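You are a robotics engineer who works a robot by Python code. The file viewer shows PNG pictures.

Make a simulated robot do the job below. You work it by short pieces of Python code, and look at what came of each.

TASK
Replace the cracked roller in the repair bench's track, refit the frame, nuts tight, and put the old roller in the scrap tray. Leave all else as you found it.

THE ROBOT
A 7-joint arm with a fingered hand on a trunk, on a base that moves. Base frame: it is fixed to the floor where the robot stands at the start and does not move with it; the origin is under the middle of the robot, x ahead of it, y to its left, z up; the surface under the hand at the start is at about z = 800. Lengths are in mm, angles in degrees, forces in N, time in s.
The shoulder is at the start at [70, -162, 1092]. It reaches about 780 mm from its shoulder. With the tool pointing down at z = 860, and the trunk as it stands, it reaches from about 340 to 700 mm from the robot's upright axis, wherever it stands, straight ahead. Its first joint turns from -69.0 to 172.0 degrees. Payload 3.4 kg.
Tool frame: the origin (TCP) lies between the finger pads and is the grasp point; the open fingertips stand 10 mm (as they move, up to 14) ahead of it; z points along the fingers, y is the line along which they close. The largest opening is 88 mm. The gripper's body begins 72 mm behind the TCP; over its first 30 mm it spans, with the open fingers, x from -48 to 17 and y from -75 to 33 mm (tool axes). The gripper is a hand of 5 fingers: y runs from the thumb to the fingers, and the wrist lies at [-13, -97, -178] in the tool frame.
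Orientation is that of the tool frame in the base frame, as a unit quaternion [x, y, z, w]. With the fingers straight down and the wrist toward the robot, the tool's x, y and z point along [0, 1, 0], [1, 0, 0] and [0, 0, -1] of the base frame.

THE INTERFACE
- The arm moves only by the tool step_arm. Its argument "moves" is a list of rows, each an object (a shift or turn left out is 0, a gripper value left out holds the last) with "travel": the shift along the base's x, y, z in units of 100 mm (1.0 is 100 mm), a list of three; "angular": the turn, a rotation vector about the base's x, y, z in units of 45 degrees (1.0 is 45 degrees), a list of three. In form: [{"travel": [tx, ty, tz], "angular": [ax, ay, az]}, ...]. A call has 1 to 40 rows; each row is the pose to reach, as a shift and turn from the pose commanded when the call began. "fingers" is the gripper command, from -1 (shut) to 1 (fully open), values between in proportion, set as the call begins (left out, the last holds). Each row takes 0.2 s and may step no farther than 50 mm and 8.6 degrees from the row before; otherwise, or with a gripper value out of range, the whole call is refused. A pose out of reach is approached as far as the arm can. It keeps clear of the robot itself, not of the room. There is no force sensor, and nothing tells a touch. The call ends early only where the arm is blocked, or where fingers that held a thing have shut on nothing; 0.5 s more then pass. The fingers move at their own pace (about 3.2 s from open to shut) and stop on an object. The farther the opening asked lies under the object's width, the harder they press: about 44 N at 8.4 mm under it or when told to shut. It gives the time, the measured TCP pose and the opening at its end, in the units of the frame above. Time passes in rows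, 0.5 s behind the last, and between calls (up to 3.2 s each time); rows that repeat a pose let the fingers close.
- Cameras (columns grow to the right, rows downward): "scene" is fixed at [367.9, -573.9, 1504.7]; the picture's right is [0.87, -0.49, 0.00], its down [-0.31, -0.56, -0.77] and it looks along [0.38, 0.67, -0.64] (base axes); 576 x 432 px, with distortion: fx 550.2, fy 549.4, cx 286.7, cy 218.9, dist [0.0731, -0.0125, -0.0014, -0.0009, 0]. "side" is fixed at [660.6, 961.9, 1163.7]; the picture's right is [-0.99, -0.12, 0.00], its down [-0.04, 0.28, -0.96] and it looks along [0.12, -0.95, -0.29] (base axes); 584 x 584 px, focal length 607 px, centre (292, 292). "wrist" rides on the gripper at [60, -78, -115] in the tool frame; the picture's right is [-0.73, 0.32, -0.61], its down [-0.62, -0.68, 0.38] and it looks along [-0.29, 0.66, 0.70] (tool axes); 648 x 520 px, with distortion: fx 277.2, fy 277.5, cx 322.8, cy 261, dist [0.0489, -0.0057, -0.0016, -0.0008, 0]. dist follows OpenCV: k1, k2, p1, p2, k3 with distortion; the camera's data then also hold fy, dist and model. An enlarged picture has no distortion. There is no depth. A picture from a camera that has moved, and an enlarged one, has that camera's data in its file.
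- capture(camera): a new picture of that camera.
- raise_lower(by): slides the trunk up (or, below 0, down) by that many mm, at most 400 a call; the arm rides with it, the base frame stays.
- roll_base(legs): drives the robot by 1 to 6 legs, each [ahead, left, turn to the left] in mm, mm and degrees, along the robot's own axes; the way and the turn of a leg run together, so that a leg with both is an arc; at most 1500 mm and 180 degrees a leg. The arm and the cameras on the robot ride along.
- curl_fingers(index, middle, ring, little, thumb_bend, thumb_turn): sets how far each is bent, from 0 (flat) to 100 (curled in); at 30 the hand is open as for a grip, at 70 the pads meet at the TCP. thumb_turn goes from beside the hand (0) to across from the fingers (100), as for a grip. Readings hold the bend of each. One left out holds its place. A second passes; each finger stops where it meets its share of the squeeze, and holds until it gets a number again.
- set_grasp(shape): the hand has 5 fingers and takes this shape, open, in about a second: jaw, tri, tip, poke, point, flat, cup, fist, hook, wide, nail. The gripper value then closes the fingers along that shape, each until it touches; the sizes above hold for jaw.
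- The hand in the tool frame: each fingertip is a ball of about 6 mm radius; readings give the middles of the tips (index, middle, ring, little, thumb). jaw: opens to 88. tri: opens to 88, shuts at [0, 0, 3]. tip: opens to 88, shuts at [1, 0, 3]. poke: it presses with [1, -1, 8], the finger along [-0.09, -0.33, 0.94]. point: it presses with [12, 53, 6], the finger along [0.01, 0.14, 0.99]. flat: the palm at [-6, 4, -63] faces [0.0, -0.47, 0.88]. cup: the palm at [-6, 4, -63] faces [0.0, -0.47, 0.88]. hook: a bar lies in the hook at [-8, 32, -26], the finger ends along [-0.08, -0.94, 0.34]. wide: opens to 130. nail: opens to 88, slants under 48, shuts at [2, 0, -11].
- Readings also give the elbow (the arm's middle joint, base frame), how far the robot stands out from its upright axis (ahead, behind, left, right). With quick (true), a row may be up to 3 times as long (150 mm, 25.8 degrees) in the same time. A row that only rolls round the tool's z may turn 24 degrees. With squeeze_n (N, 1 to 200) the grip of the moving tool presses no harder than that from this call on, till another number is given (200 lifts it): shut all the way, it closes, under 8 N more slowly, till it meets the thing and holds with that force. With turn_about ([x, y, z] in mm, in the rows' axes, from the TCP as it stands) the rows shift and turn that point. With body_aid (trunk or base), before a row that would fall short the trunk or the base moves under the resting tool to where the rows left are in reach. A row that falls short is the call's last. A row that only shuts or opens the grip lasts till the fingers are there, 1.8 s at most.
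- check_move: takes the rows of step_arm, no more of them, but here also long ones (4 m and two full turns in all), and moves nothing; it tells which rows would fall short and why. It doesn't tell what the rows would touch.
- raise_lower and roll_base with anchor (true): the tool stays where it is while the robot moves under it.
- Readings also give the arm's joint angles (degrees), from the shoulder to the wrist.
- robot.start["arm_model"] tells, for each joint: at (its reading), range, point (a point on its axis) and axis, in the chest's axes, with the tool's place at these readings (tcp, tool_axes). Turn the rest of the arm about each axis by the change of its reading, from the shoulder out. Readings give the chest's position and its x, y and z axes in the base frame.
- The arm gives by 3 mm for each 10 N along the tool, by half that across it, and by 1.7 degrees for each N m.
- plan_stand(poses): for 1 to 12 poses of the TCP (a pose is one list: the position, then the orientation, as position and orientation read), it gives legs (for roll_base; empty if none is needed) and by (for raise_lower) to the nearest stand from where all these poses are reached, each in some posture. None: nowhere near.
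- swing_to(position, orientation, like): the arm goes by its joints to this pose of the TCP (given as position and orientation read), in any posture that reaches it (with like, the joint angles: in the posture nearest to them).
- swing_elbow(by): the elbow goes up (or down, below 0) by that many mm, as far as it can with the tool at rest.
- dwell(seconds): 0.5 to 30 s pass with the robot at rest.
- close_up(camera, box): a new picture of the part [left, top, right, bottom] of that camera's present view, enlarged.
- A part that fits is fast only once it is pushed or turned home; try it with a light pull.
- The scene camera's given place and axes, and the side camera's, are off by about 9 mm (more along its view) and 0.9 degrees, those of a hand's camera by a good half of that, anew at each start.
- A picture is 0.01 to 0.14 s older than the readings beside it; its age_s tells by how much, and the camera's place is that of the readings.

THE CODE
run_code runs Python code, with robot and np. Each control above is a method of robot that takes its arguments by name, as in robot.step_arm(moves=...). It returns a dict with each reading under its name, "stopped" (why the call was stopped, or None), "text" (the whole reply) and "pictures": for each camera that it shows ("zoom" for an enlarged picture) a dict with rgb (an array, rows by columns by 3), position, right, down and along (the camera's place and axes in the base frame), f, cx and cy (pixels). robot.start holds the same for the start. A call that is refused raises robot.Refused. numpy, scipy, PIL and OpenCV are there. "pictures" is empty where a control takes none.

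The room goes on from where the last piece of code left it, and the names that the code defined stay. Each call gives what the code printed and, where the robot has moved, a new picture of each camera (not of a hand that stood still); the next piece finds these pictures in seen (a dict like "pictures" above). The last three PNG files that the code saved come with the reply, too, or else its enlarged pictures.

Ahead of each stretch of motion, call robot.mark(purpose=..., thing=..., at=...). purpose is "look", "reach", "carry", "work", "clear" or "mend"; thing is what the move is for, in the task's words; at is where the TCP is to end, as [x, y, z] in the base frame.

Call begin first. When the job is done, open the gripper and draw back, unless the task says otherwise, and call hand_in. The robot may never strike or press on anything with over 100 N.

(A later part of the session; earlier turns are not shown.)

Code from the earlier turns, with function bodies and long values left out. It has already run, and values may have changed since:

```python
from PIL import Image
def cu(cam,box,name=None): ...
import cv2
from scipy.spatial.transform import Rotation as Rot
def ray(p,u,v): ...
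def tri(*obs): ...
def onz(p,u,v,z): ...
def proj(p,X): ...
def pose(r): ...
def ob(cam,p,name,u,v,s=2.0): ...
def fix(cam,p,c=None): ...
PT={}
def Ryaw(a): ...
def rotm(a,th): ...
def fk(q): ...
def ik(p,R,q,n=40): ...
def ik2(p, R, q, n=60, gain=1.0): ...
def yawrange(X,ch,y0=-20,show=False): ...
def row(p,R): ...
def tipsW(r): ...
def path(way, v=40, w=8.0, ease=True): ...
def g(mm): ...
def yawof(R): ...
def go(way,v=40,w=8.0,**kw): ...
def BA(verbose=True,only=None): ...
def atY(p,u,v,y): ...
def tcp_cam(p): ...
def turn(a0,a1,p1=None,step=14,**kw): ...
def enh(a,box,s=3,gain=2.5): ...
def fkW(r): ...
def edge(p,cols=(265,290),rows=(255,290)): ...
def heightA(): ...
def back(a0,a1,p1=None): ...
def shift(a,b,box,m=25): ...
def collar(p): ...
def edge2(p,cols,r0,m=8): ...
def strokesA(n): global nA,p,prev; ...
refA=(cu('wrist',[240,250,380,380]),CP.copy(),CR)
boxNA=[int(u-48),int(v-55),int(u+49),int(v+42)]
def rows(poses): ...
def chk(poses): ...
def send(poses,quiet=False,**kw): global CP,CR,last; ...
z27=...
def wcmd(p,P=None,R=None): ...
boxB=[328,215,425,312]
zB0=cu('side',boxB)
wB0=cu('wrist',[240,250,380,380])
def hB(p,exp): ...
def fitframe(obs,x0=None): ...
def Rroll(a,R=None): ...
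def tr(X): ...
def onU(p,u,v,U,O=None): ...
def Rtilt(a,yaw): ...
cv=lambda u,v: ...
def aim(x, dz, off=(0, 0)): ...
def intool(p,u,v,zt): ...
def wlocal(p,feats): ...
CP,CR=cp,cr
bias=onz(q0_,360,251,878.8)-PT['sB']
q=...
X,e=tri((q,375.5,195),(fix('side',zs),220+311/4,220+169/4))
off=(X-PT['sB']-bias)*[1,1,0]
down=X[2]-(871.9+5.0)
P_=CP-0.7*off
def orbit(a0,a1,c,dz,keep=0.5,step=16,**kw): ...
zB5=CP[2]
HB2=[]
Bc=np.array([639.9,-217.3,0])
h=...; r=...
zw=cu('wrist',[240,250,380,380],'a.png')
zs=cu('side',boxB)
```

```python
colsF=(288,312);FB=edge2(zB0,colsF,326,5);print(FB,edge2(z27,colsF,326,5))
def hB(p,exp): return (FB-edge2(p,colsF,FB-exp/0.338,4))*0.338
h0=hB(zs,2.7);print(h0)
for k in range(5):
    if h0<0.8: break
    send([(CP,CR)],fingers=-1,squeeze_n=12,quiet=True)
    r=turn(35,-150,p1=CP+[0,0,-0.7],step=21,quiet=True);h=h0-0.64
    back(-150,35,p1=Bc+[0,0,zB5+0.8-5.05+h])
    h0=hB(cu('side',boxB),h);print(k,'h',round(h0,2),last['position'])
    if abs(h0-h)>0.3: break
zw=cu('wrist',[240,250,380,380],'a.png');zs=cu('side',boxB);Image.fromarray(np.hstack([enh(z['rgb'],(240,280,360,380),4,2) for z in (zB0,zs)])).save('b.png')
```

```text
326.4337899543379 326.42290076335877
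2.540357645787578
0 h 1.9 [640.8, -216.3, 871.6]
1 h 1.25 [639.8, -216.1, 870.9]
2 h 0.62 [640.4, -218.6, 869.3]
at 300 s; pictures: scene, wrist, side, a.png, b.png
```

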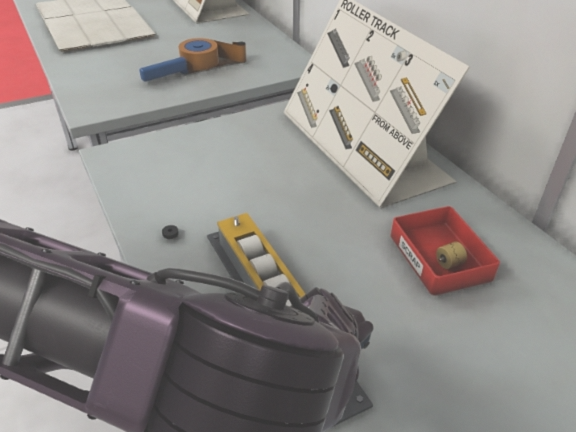

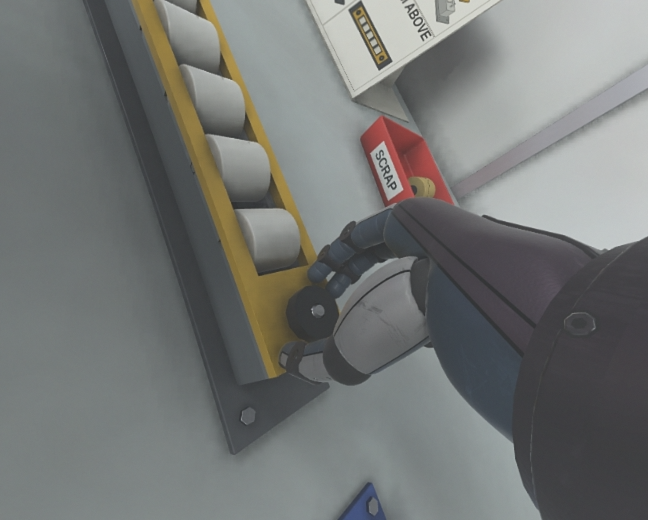

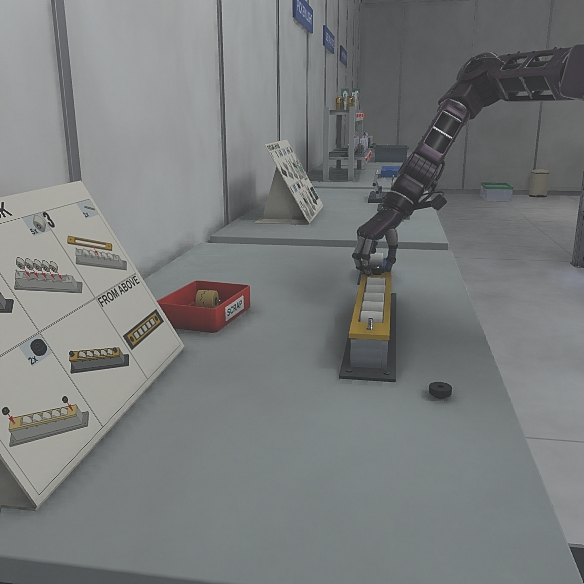

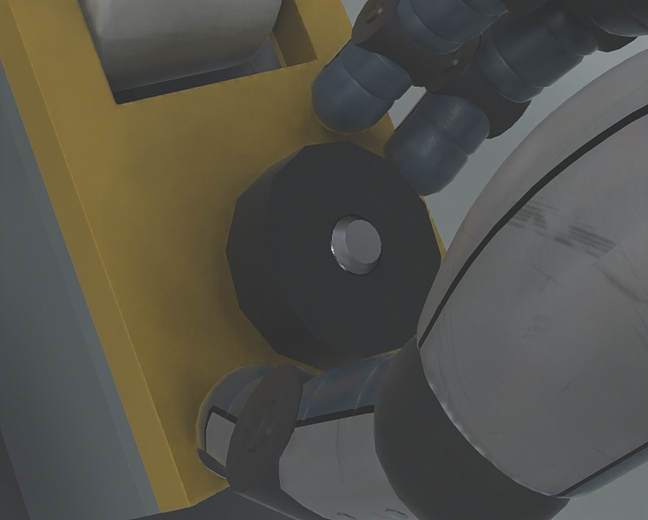

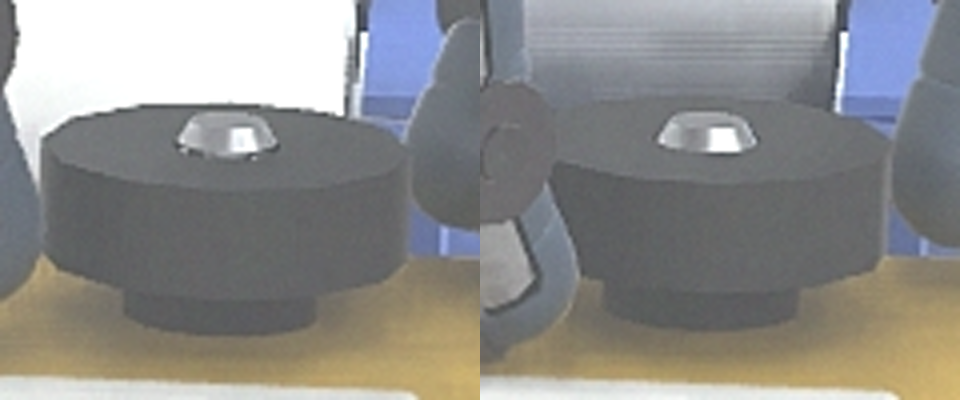

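```python
r=send([(CP+[0,0,0.6],CR)]*4,fingers=-1,squeeze_n=25)
za=cu('wrist',[240,250,380,380]);pa=(CP.copy(),CR)
P_=CP.copy();an=[27,9,-9,-27,-45,-63,-80,-95,-108,-119,-128,-136,-143,-150]
r=send([(P_+[0,0,(a-35)/185*0.6],Ryaw(a)) for a in an])
zb=cu('wrist',[240,250,380,380]);pb=(CP.copy(),CR);zs=cu('side',boxB);print(hB(zs,0))
Image.fromarray(np.hstack([enh(z['rgb'],(160,40,500,460),1.5,2) for z in (za,zb)])).save('a.png')
Image.fromarray(np.hstack([enh(z['rgb'],(240,280,360,380),4,2) for z in (zB0,zs)])).save('b.png')
```

```text
t 301.7 P [ 641.9 -219.6  871.1] err [ 2.  -2.3  0. ] yaw 34.7 rerr [ 0.1  0.2 -0.3] gap 20.9 tips [[8.6, 15.8, 3.0], [-7.9, 14.2, 3.2], [-2.1, -17.7, 1.6]]
t 305.0 P [ 639.9 -216.8  868.7] err [ 0.   0.5 -1.8] yaw -150.1 rerr [ 0.   0.  -0.1] gap 19.2 tips [[7.1, 16.5, 3.0], [-7.9, 14.2, 3.2], [-0.3, -17.2, 1.9]]
-0.01619606860452825
at 305 s; pictures: scene, wrist, side, a.png, b.png
```

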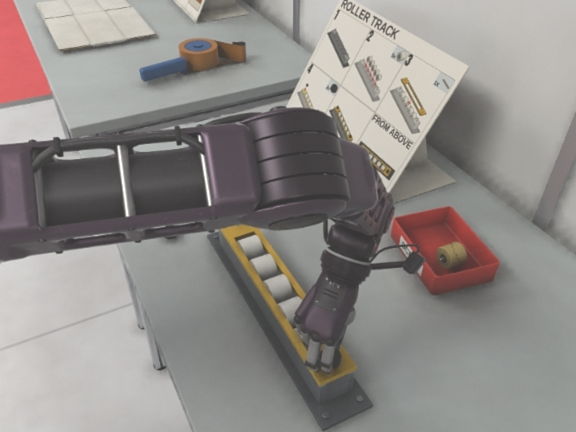

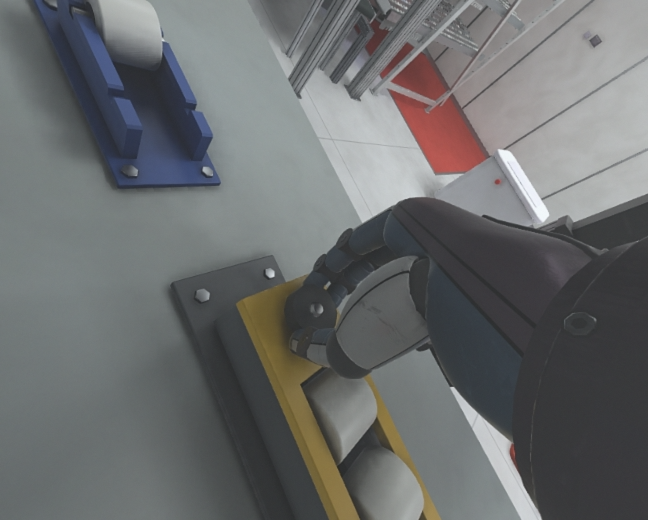

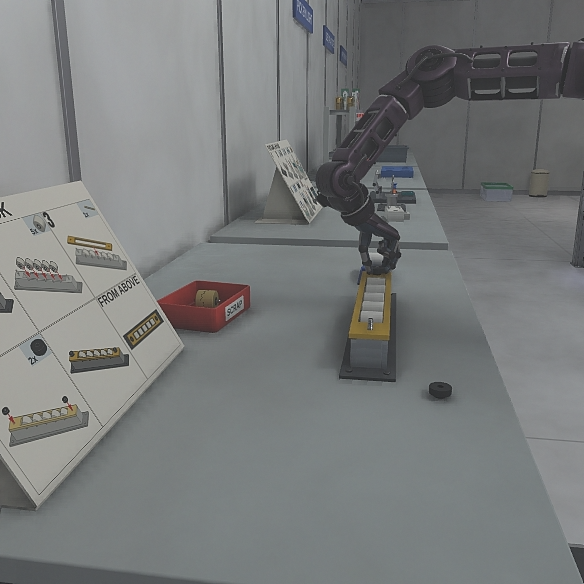

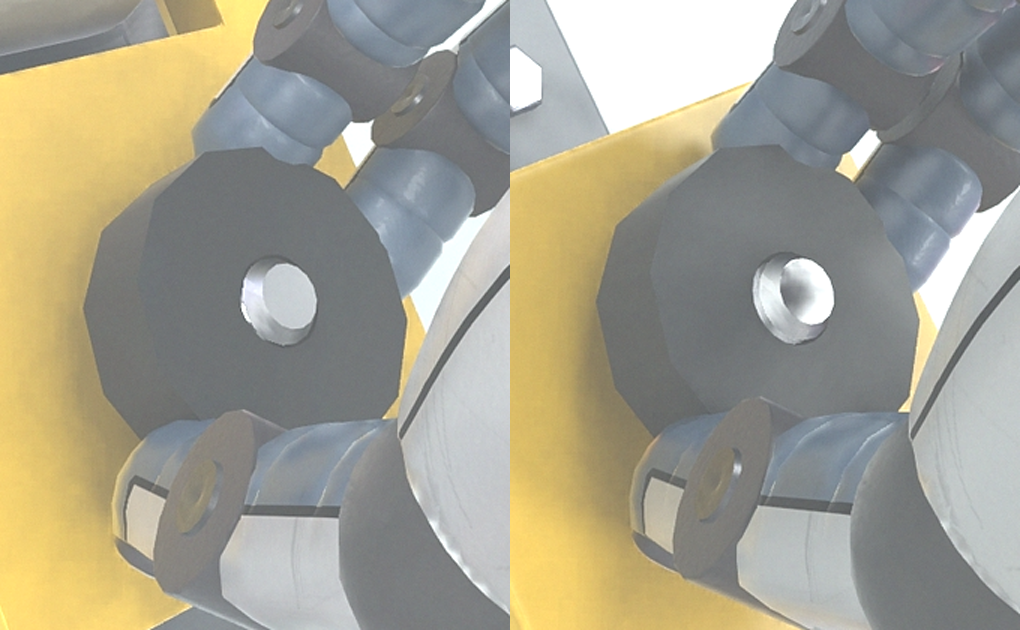

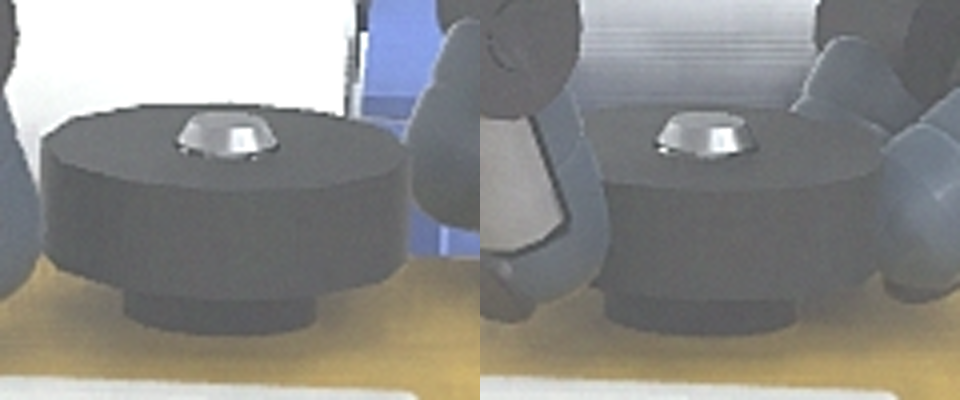

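```python
from scipy.ndimage import map_coordinates,gaussian_filter
from scipy.optimize import minimize
def nutangle(p,P,R,stud,show=None):
    f_=wcmd(p,P,R);img=p['rgb'].astype(float)
    yel=gaussian_filter(np.clip((img[...,0]-img[...,2])/25,0,1),1.2)
    M=np.array([f_['right'],f_['down'],f_['along']])
    def pr(X):
        d=(X-f_['position'])@M.T;return np.c_[f_['cx']+f_['f']*d[:,0]/d[:,2],f_['cy']+f_['f']*d[:,1]/d[:,2]]
    def hull(x):
        a=np.radians(x[2]+30*np.arange(12));ring=np.c_[stud[0]+x[0]+x[3]*np.cos(a),stud[1]+x[1]+x[3]*np.sin(a)]
        uv=pr(np.r_[np.c_[ring,np.full(12,862.)],np.c_[ring,np.full(12,872.)]]).astype(np.float32)
        return cv2.convexHull(uv)[:,0].astype(float)
    def score(x,w=2.0):
        H_=hull(x);c=H_.mean(0);N=np.roll(H_,-1,0);s=0
        t=np.linspace(0.03,0.97,12)[None,:,None];pts=H_[:,None]*(1-t)+N[:,None]*t
        e=N-H_;L_=np.linalg.norm(e,axis=1);n=np.c_[e[:,1],-e[:,0]]/L_[:,None];n*=np.sign(((H_-c)*n).sum(1))[:,None]
        o=(pts+w*n[:,None]).reshape(-1,2);i=(pts-w*n[:,None]).reshape(-1,2)
        v=map_coordinates(yel,o[:,::-1].T,order=1)-map_coordinates(yel,i[:,::-1].T,order=1)
        return -(v.reshape(len(H_),-1).mean(1)*L_).sum()/L_.sum()
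    g0=min(((score([dx,dy,0,15],8),dx,dy) for dx in np.arange(-5,5.1,1) for dy in np.arange(-5,5.1,1)))
    best=None
    for a0 in (0,7.5,15,22.5):
        x=np.array([g0[1],g0[2],a0,15.])
        for w in (4,1.5):
            s=minimize(score,x,args=(w,),method='Nelder-Mead',options={'initial_simplex':np.r_[[x],x+np.diag([.4,.4,4,.2])],'xatol':.02,'fatol':1e-4});x=s.x
        if best is None or s.fun<best.fun: best=s
    if show is not None:
        im=np.clip(img*1.8,0,255).astype(np.uint8).copy();cv2.polylines(im,[hull(best.x).round().astype(np.int32)],True,(255,0,0),1);show.append(im[60:440,170:490])
    return round(best.x[2]%30,1),best.x[[0,1,3]].round(1),round(-best.fun,2)
sh=[]
print('orig',nutangle(wB0,np.array([640.2,-218.3,870.6]),Ryaw(-150),PT['sB'],sh))
print('before',nutangle(za,*pa,PT['sB'],sh));print('after',nutangle(zb,*pb,PT['sB'],sh))
Image.fromarray(np.hstack(sh)).save('c.png')
back(-150,-85,p1=Bc+[0,0,870.8])
sh=[]
def look(stud):
    z=cu('wrist',[240,250,380,380]);print('  hand yaw',round(yawof(CR)),'nut angle',nutangle(z,CP,CR,stud,sh));return z
look(PT['sB'])
send([(CP,CR)],fingers=-1,squeeze_n=30);look(PT['sB'])
turn(-85,-105,step=6);look(PT['sB'])
Image.fromarray(np.hstack(sh)).save('a.png')
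```

```text
orig (np.float64(27.2), array([-1.1, -0.3, 15.2]), np.float64(0.43))
before (np.float64(3.4), array([ 1.2,  2.2, 15.2]), np.float64(0.31))
after (np.float64(27.8), array([-3.1, -1.1, 15.2]), np.float64(0.29))
  hand yaw -85 nut angle (np.float64(27.9), array([-0.4, -1.1, 15.1]), np.float64(0.39))
t 309.5 P [ 639.5 -217.3  870. ] err [-0.4  0.  -0.8] yaw -85.2 rerr [ 0.1  0.2 -0.2] gap 17.7 tips [[8.3, 16.3, 2.3], [-10.1, 13.1, 2.1], [-0.6, -17.4, 2.1]]
  hand yaw -85 nut angle (np.float64(2.8), array([ 0.1, -1.5, 15.1]), np.float64(0.23))
t 311.0 P [ 639.7 -217.5  869.9] err [-0.2 -0.2 -0.9] yaw -105.1 rerr [-0.1  0.2 -0.1] gap 15.1 tips [[10.9, 13.2, 3.0], [-10.1, 13.1, 2.1], [-4.3, -16.4, 1.4]]
  hand yaw -105 nut angle (np.float64(25.5), array([-0.8, -1. , 15.2]), np.float64(0.21))
at 311 s; pictures: scene, wrist, side, c.png, a.png
```

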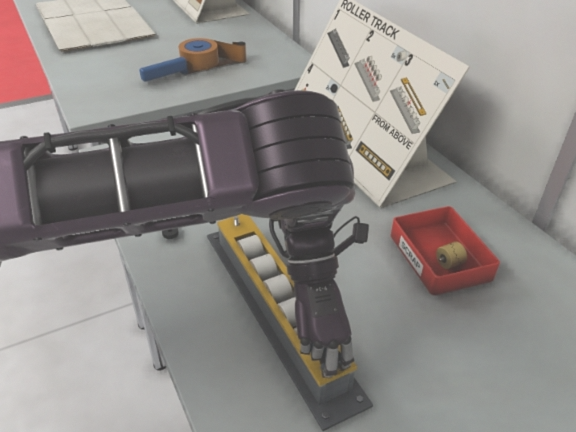

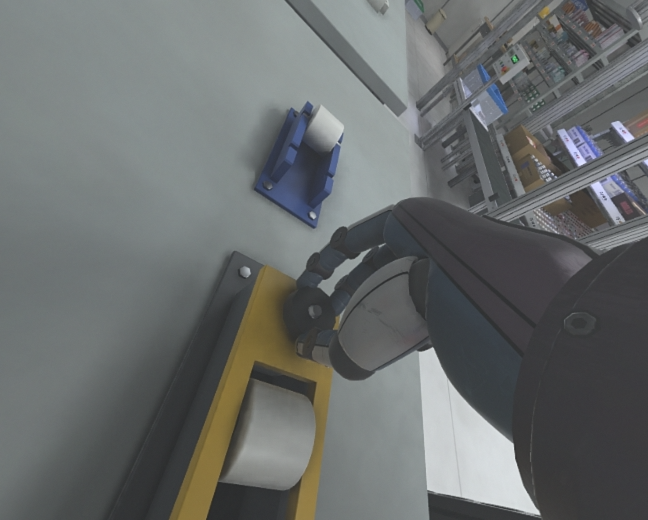

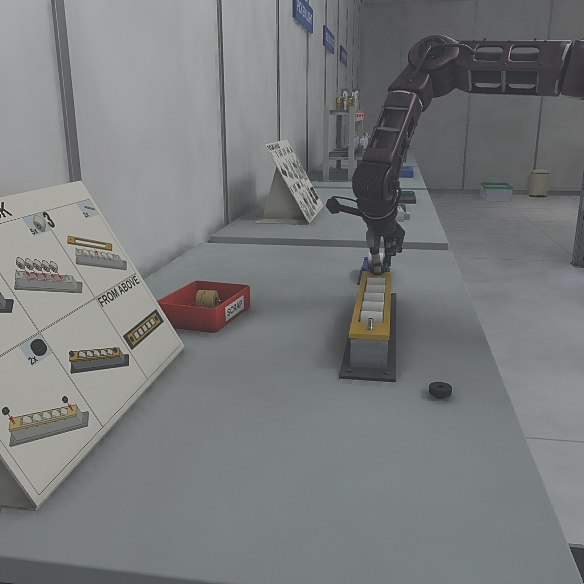

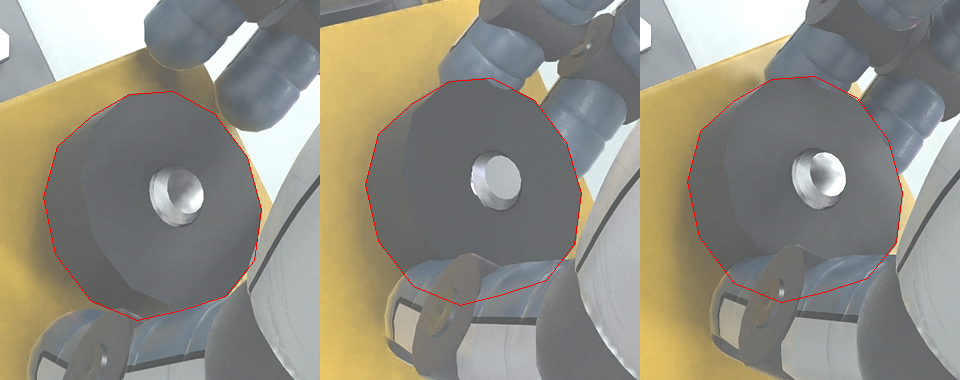

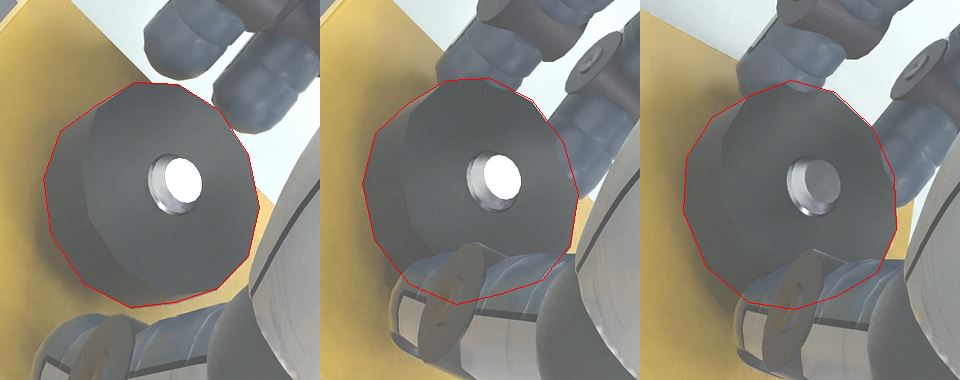

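```python
sh=[]
turn(-105,-122,step=5);z=look(PT['sB'])
zs=cu('side',boxB);print(hB(zs,0))
Image.fromarray(z['rgb']).save('a.png');Image.fromarray(np.hstack([enh(z['rgb'],(230,250,370,380),3.5,2) for z in (zB0,zs)])).save('b.png')
```

```text
t 312.6 P [ 639.4 -216.5  870.3] err [-0.5  0.8 -0.5] yaw -122.0 rerr [ 0.1  0.4 -0. ] gap 14.8 tips [[6.6, 15.7, 3.8], [-7.9, 13.0, 3.6], [-1.3, -17.3, 1.8]]
  hand yaw -122 nut angle (np.float64(3.5), array([ 0.4, -1.8, 15.1]), np.float64(0.27))
-0.21799316866213134
at 313 s; pictures: scene, wrist, side, a.png, b.png
```

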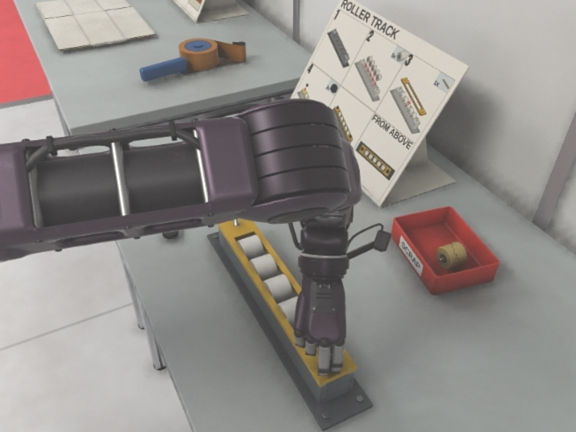

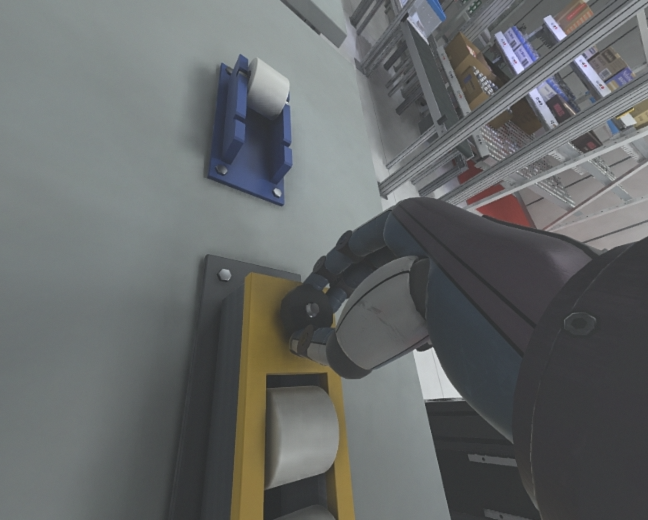

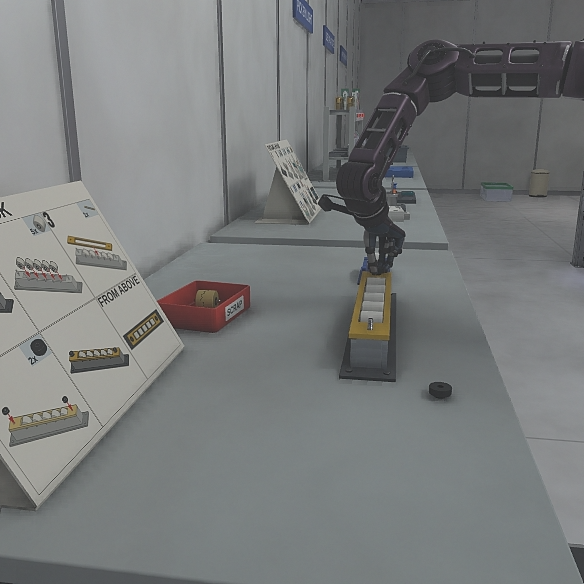

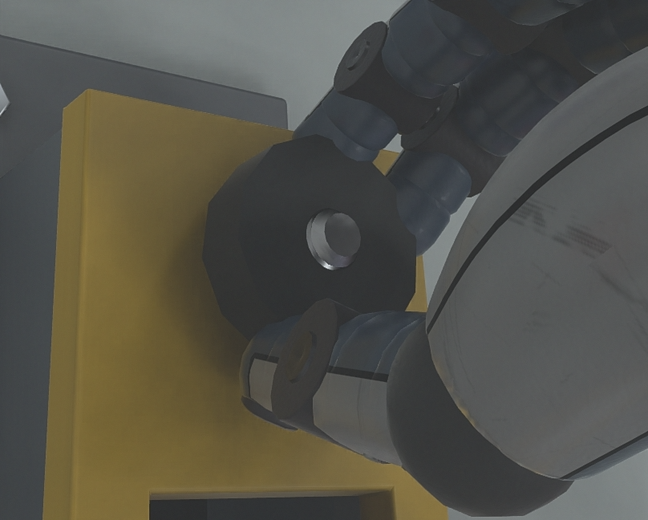

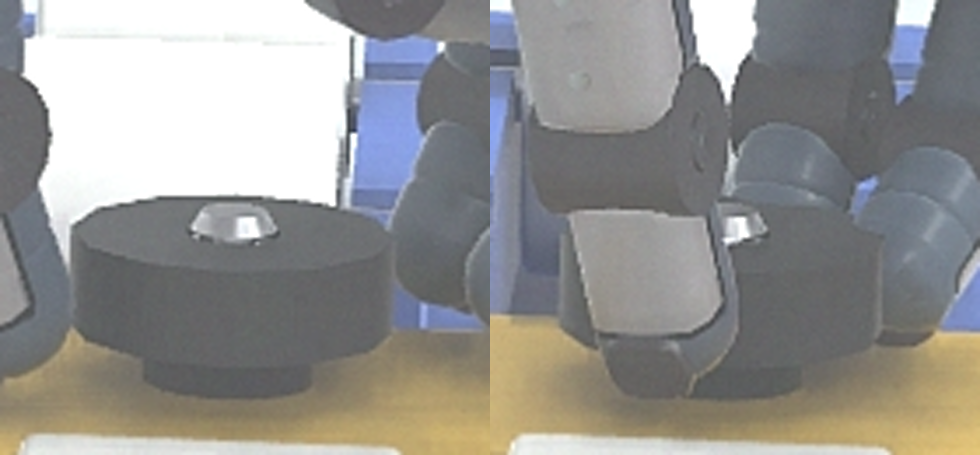

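```python
sh=[]
turn(-122,-136,step=5);z=look(PT['sB'])
turn(-136,-150,step=5);z=look(PT['sB'])
zs=cu('side',boxB);print(hB(zs,0))
Image.fromarray(np.hstack(sh)).save('a.png');Image.fromarray(np.hstack([enh(z['rgb'],(230,250,370,380),3.5,2) for z in (zB0,zs)])).save('b.png')
```

```text
t 313.8 P [ 638.4 -217.5  869.5] err [-1.5 -0.2 -1.3] yaw -135.6 rerr [0.1 0.2 0.4] gap 14.8 tips [[6.6, 15.7, 3.8], [-7.9, 13.0, 3.6], [-3.7, -16.5, 1.8]]
  hand yaw -136 nut angle (np.float64(24.2), array([-0.7, -1.3, 15.1]), np.float64(0.28))
t 314.9 P [ 638.7 -217.1  869.5] err [-1.2  0.2 -1.3] yaw -149.6 rerr [0.1 0.4 0.4] gap 14.6 tips [[7.0, 15.8, 4.1], [-7.9, 13.0, 3.6], [-3.7, -16.5, 1.8]]
  hand yaw -150 nut angle (np.float64(11.7), array([-1.1, -1.3, 15.1]), np.float64(0.31))
-0.18477313224160402
at 315 s; pictures: scene, wrist, side, a.png, b.png
```

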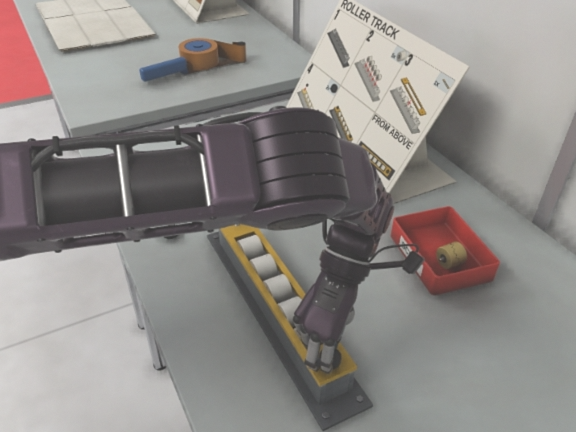

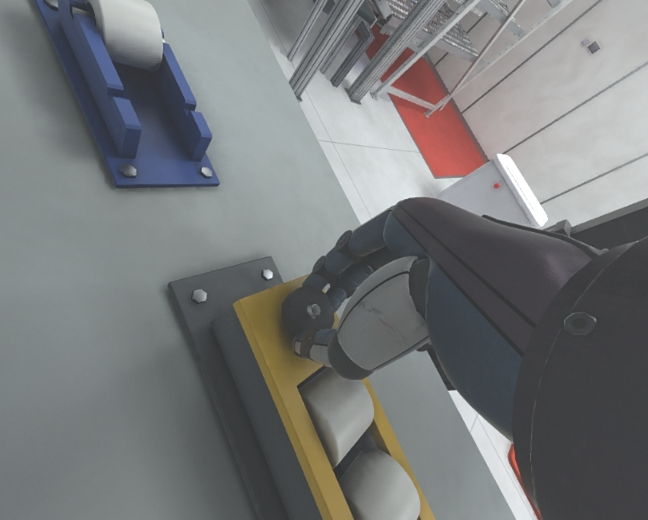

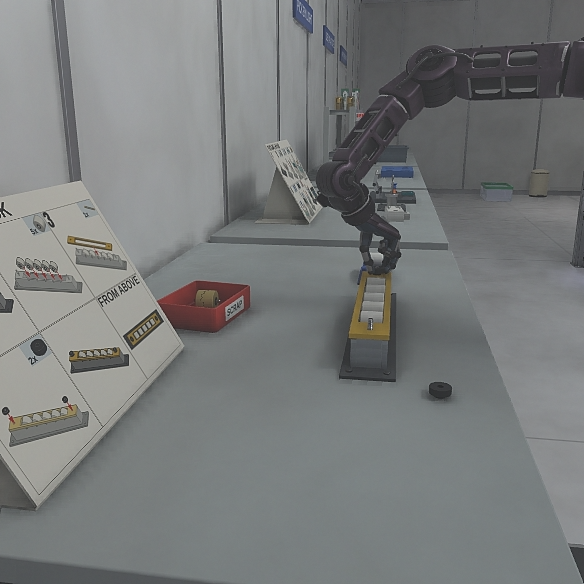

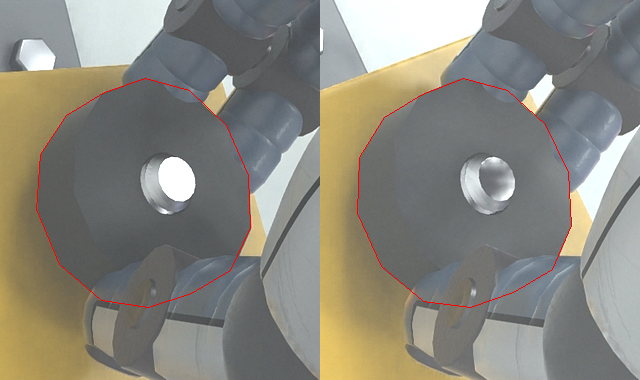

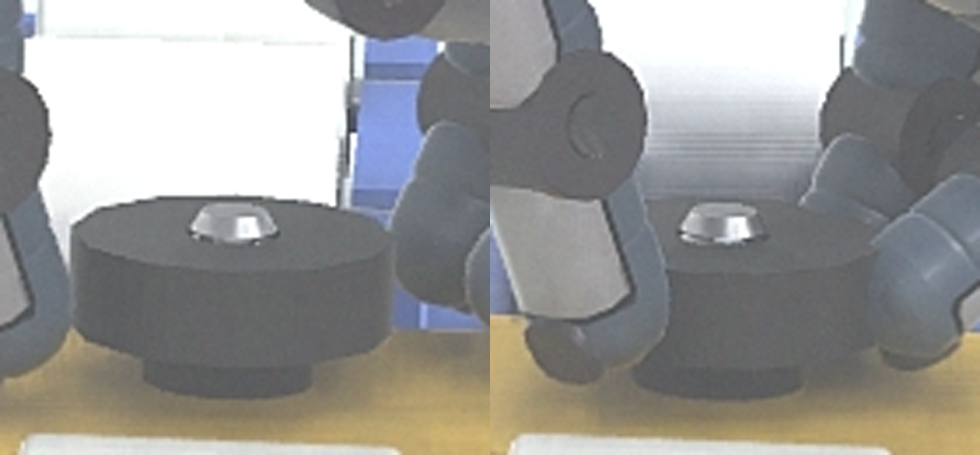

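```python
def far(): return cu('wrist',[300,0,648,200])
def farrot(a,b):
    ga,gb=[cv2.cvtColor(z['rgb'],cv2.COLOR_RGB2GRAY) for z in (a,b)]
    m=np.zeros_like(ga);m[40:380,20:-20]=255
    p0=cv2.goodFeaturesToTrack(ga,80,0.03,10,mask=m);p1,st,_=cv2.calcOpticalFlowPyrLK(ga,gb,p0,None,winSize=(31,31),maxLevel=3)
    f_=wcmd(a);az=lambda p:np.degrees(np.arctan2(*ray(f_,*p)[1][[1,0]]))
    d=np.array([(az(u[0])-az(v[0])+180)%360-180 for u,v,s in zip(p0,p1,st) if s]);return np.round(np.percentile(d,[25,50,75]),2)
fa=far();send([(CP,CR)],fingers=g(38));fb=far();print('spring back',farrot(fa,fb))
sh=[];look(PT['sB'])
turn(-150,-95,step=23,quiet=True)
send([(CP,CR)],fingers=-1,squeeze_n=30);look(PT['sB'])
turn(-95,-115,step=5);look(PT['sB'])
Image.fromarray(np.hstack(sh)).save('a.png')
```

```text
t 316.3 P [ 640.8 -218.3  870.2] err [ 0.9 -1.  -0.6] yaw -150.1 rerr [-0.   0.2 -0.1] gap 38.4 tips [[7.4, 25.7, 4.4], [-7.2, 25.0, 3.4], [0.8, -25.6, 3.2]]
spring back [-0.44 -0.43 -0.41]
  hand yaw -150 nut angle (np.float64(14.3), array([-2.7,  1. , 15.2]), np.float64(0.3))
t 319.2 P [ 640.4 -217.9  871.3] err [ 0.5 -0.6  0.5] yaw -94.9 rerr [0.1 0.3 0.1] gap 15.6 tips [[7.6, 15.0, 3.7], [-13.5, 11.5, 2.5], [-1.1, -16.7, 1.9]]
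  hand yaw -95 nut angle (np.float64(14.6), array([-0.9, -0.7, 15. ]), np.float64(0.16))
t 320.9 P [ 641.6 -217.7  871.3] err [ 1.7 -0.4  0.5] yaw -114.8 rerr [-0.1  0.2  0.2] gap 14.2 tips [[7.4, 15.6, 3.8], [-12.9, 11.0, 2.7], [-6.2, -16.3, 1.2]]
  hand yaw -115 nut angle (np.float64(12.8), array([-1.9, -1. , 15. ]), np.float64(0.26))
at 321 s; pictures: scene, wrist, side, a.png
```

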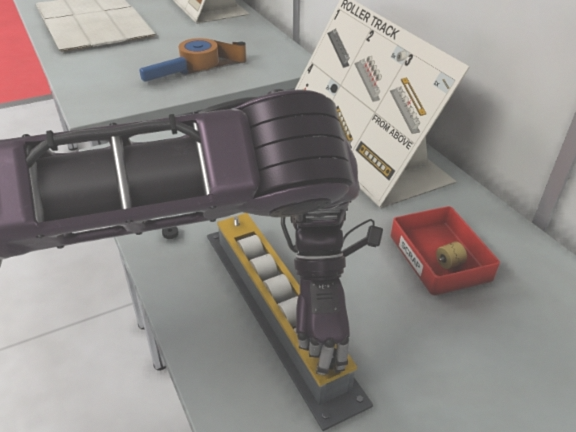

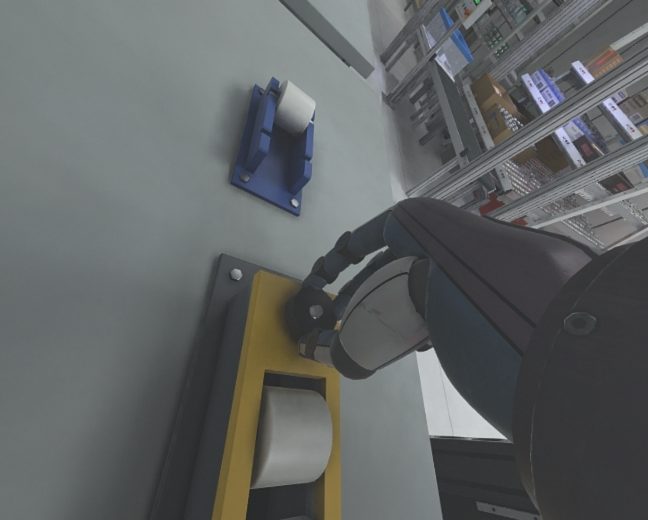

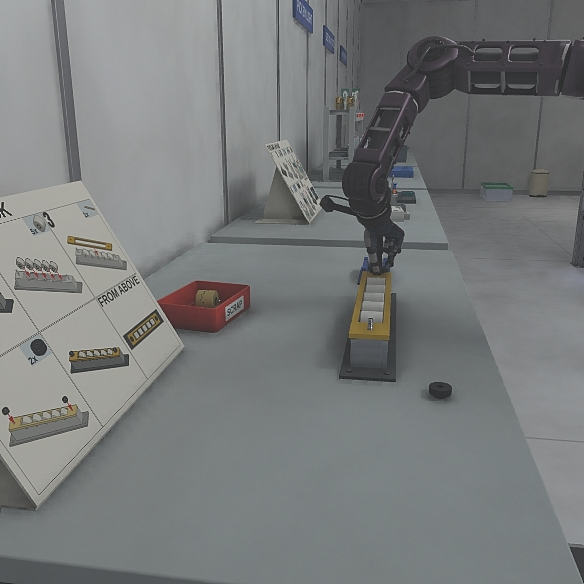

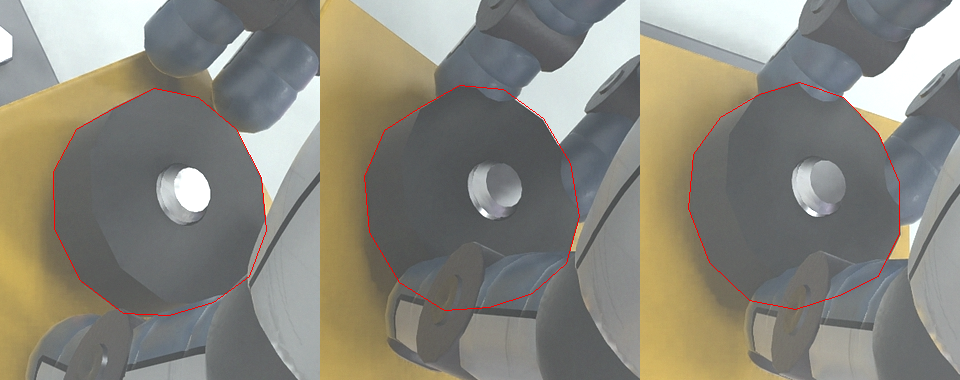

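```python
sh=[]
turn(-115,-130,step=5);z=look(PT['sB'])
Image.fromarray(z['rgb']).save('a.png')
```

```text
t 322.0 P [ 638.6 -217.2  870.5] err [-1.3  0.1 -0.3] yaw -129.4 rerr [-0.1  0.1  0.6] gap 12.6 tips [[9.9, 13.9, 3.8], [-7.9, 13.3, 2.1], [-7.7, -16.4, 1.6]]
  hand yaw -130 nut angle (np.float64(11.9), array([-0.1, -0.6, 15.1]), np.float64(0.3))
at 322 s; pictures: scene, wrist, side, a.png
```

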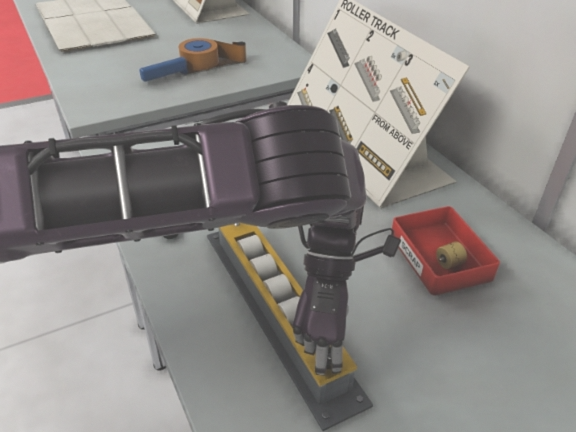

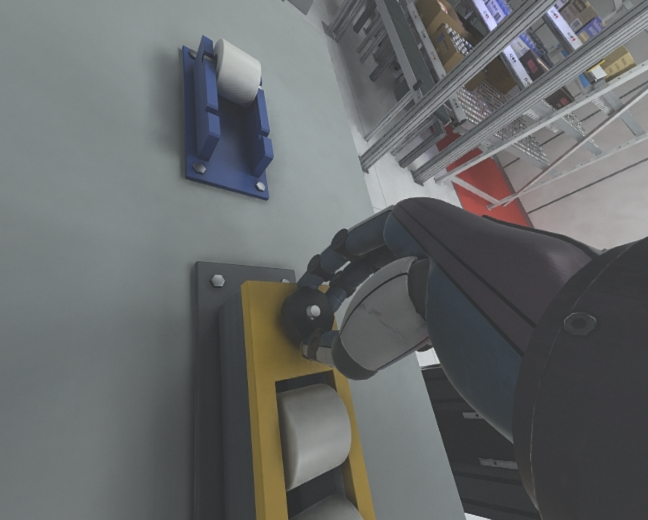

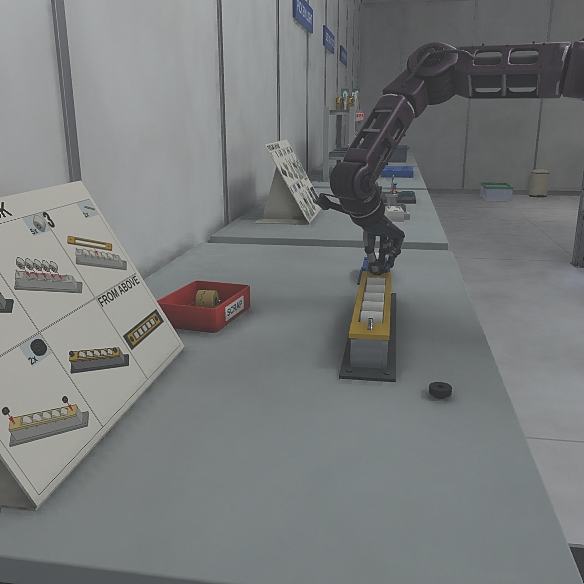

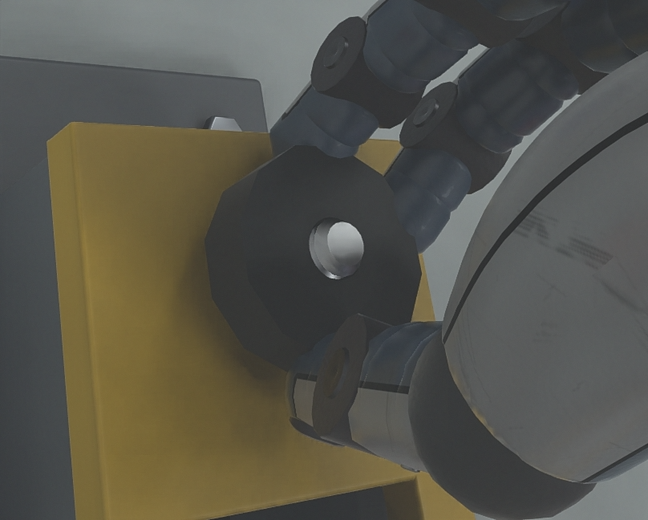

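```python
sh=[]
turn(-130,-142,step=5);z=look(PT['sB'])
fa=far()
robot.mark(purpose='clear',thing='right nut of the frame',at=[640,-218,910])
send([(CP,CR)],fingers=g(44));fb=far();print('spring back',farrot(fa,fb));look(PT['sB'])
zs=cu('side',boxB);print(hB(zs,0))
Image.fromarray(np.hstack(sh)).save('a.png');Image.fromarray(np.hstack([enh(z['rgb'],(230,250,370,380),3.5,2) for z in (zB0,zs)])).save('b.png')
zna=cu('side',boxNA);znb=cu('scene',[122,196,218,268]);Image.fromarray(np.hstack([zna['rgb'][200:500,150:450],znb['rgb'][70:370,140:440]])).save('c.png')
```

```text
t 323.2 P [ 638.9 -217.1  870.2] err [-1.   0.2 -0.6] yaw -141.3 rerr [0.3 0.5 0.7] gap 12.5 tips [[9.3, 13.8, 4.7], [-7.9, 13.3, 2.1], [-7.7, -15.6, 1.7]]
  hand yaw -142 nut angle (np.float64(0.5), array([-0.4, -0.9, 15.1]), np.float64(0.31))
t 324.7 P [ 641.3 -217.7  870.3] err [ 1.4 -0.4 -0.5] yaw -142.2 rerr [ 0.3  0.4 -0.2] gap 44.7 tips [[7.5, 27.4, 2.9], [-7.3, 27.6, 3.1], [0.2, -29.0, 2.3]]
spring back [-0.94 -0.93 -0.91]
  hand yaw -142 nut angle (np.float64(1.7), array([-3.3, -0.3, 15.2]), np.float64(0.47))
-0.013975680516654508
at 325 s; pictures: scene, wrist, side, a.png, b.png, c.png
```

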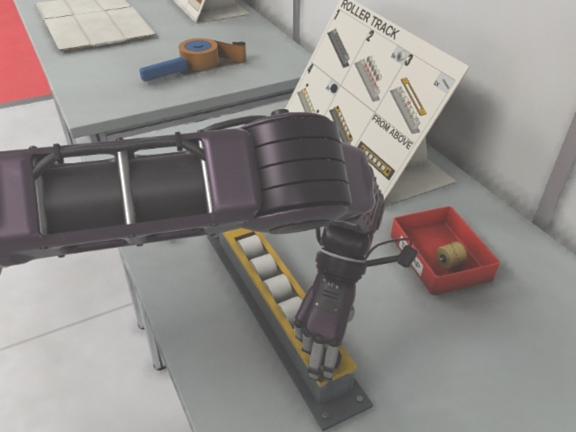

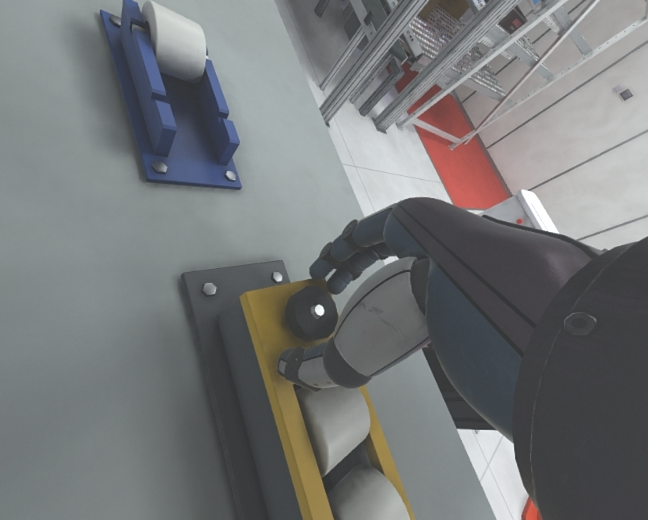

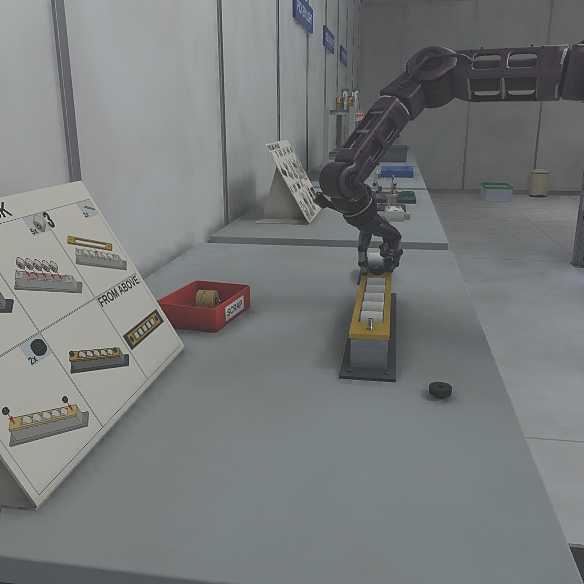

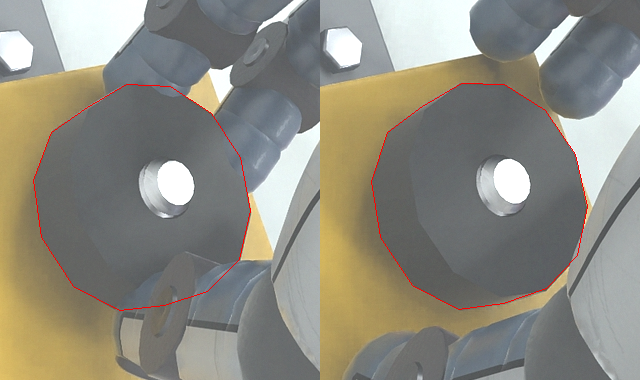

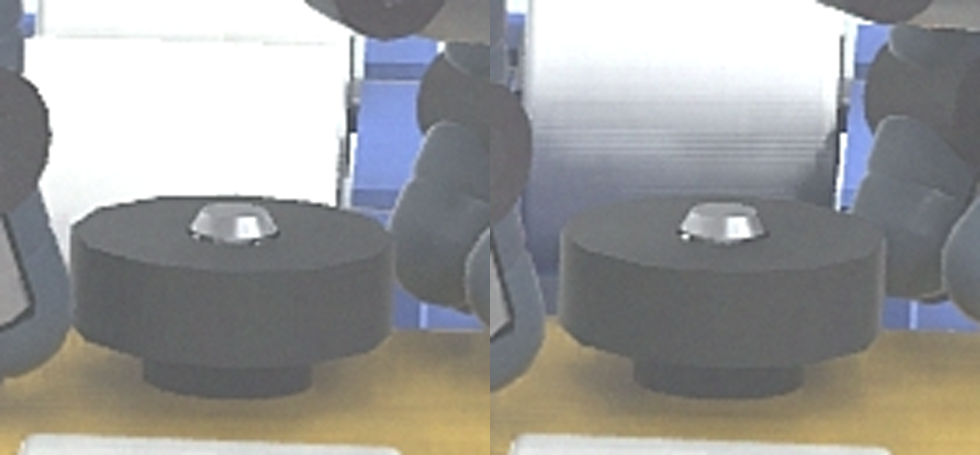

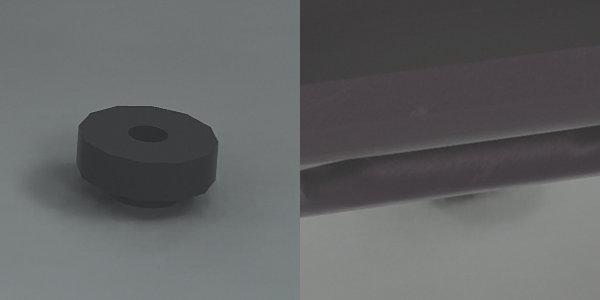

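```python
XA=onz(fix('side',zna),297,333,814.1);print(XA)
CP=CP+[0.6,-0.3,0]
NA=np.array([559.5,195.5,812.8]);R30=Ryaw(30)
way=[(CP+[0,0,22],CR),(CP+[0,25,45],Ryaw(-115)),(NA+[20,-60,110],Ryaw(10)),(NA+[0,0,60],R30),(NA+[0,0,26],R30)]
c=chk(way+[(NA,R30)]);print(c)
if c.startswith('every'):
    robot.mark(purpose='reach',thing='left nut of the frame',at=list(NA))
    r=send(path(way,v=36,w=8.4)+[(NA+[0,0,19],R30),(NA+[0,0,16],R30)])
    zz=cu('wrist',[240,250,380,380],'a.png');zs=cu('side',boxNA,'b.png');zc=cu('scene',[282,310,378,406],'c.png')
```

```text
[559.3 194.5 814.1]
every row is in reach
t 330.5 P [559.9 195.8 827.6] err [ 0.4  0.3 -1.2] yaw 30.0 rerr [-0.1 -0.1 -0. ] gap 44.3 tips [[7.5, 27.4, 2.9], [-7.3, 27.6, 3.1], [0.2, -29.0, 2.3]]
at 330 s; pictures: scene, wrist, side, a.png, b.png, c.png
```

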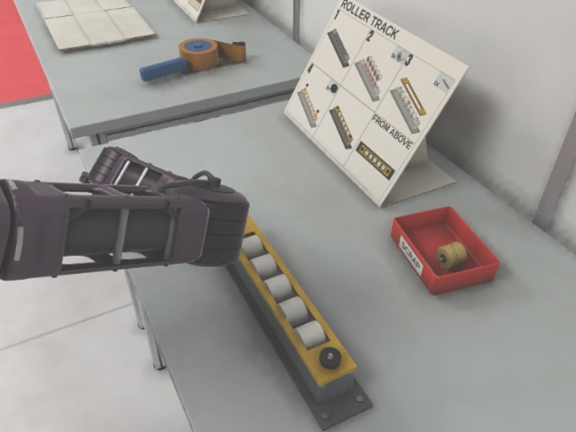

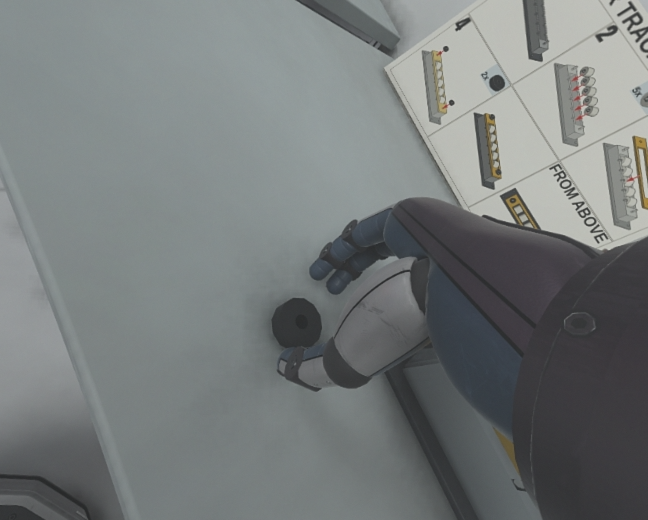

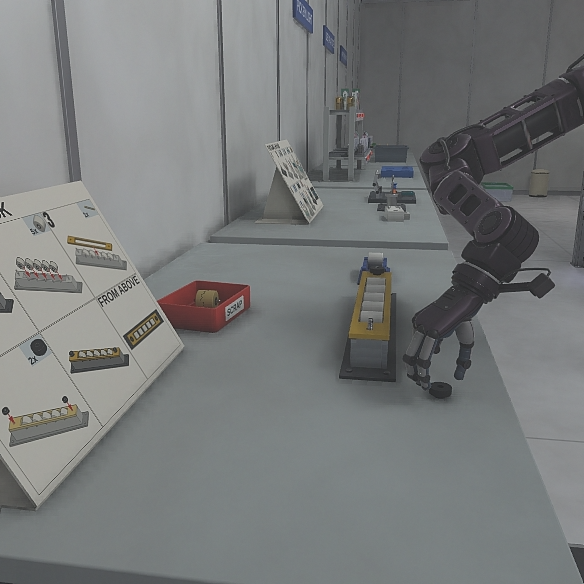

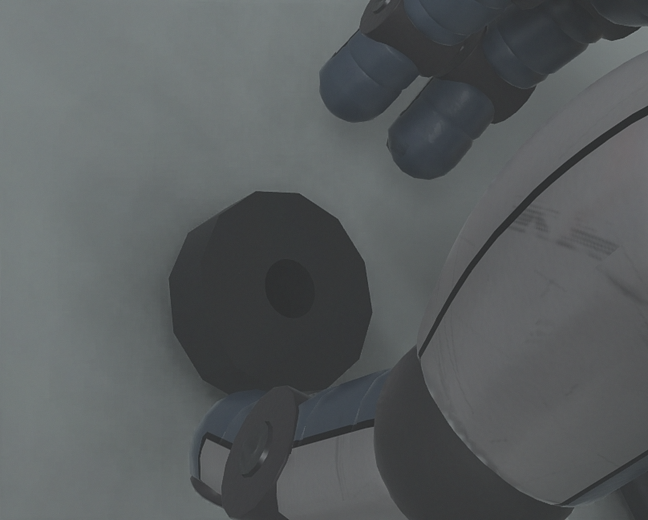

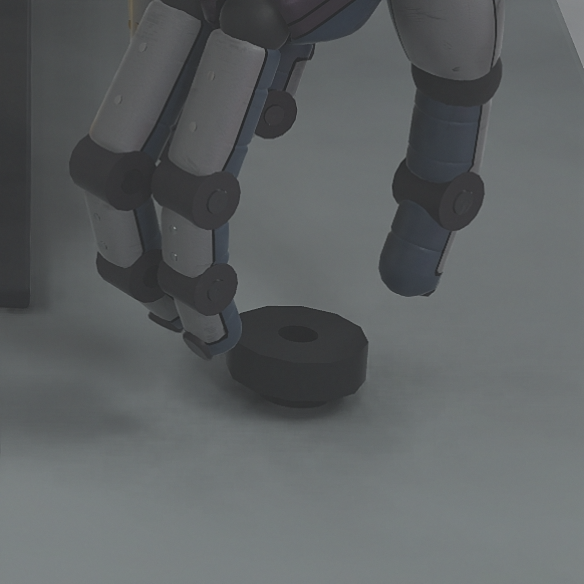

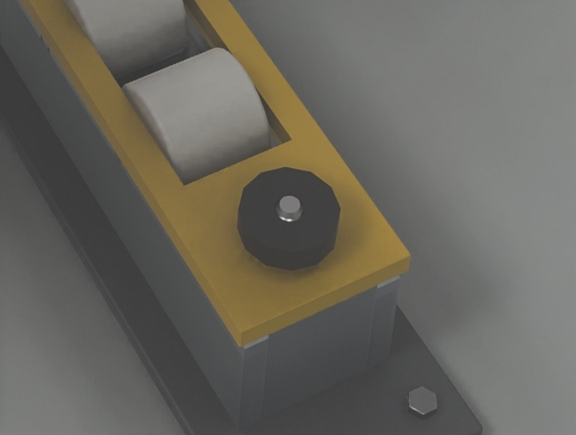

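```python
fs=fix('side',zs);dzs=atY(fs,409,269,181)[2]-atY(fs,408,332,181)[2]
now=intool(zz,290,288,dzs-1.5);ref=intool(zz,353,254,-1.5);d=CR.apply(now-ref);print(dzs,d)
NAg=CP+d
r=send([(NAg+[0,0,h],R30) for h in (9,4,1,0)],fingers=g(40))
za=cu('wrist',[240,250,380,380])
r=send([(CP,CR)],fingers=-1,squeeze_n=12)
zb=cu('wrist',[240,250,380,380]);zs=cu('side',boxNA,'b.png')
Image.fromarray(np.hstack([enh(z['rgb'],(160,40,500,460),1,2) for z in (za,zb,refA[0])])).save('c.png')
```

```text
15.299999999999955 [ -0.85262794  -0.72320508 -15.3       ]
t 332.3 P [559.8 192.2 812.7] err [ 1.2 -2.6 -0.8] yaw 30.0 rerr [-0.2 -0.  -0. ] gap 38.0 tips [[7.2, 27.0, 4.0], [-7.0, 26.4, 3.4], [0.6, -26.6, 2.9]]
t 333.9 P [559.4 192.3 812.6] err [ 0.8 -2.5 -0.9] yaw 30.0 rerr [-0.1 -0.1 -0. ] gap 21.3 tips [[8.0, 16.8, 4.2], [-6.6, 18.0, 3.0], [0.1, -17.2, 1.9]]
at 334 s; pictures: scene, wrist, side, b.png, c.png
```

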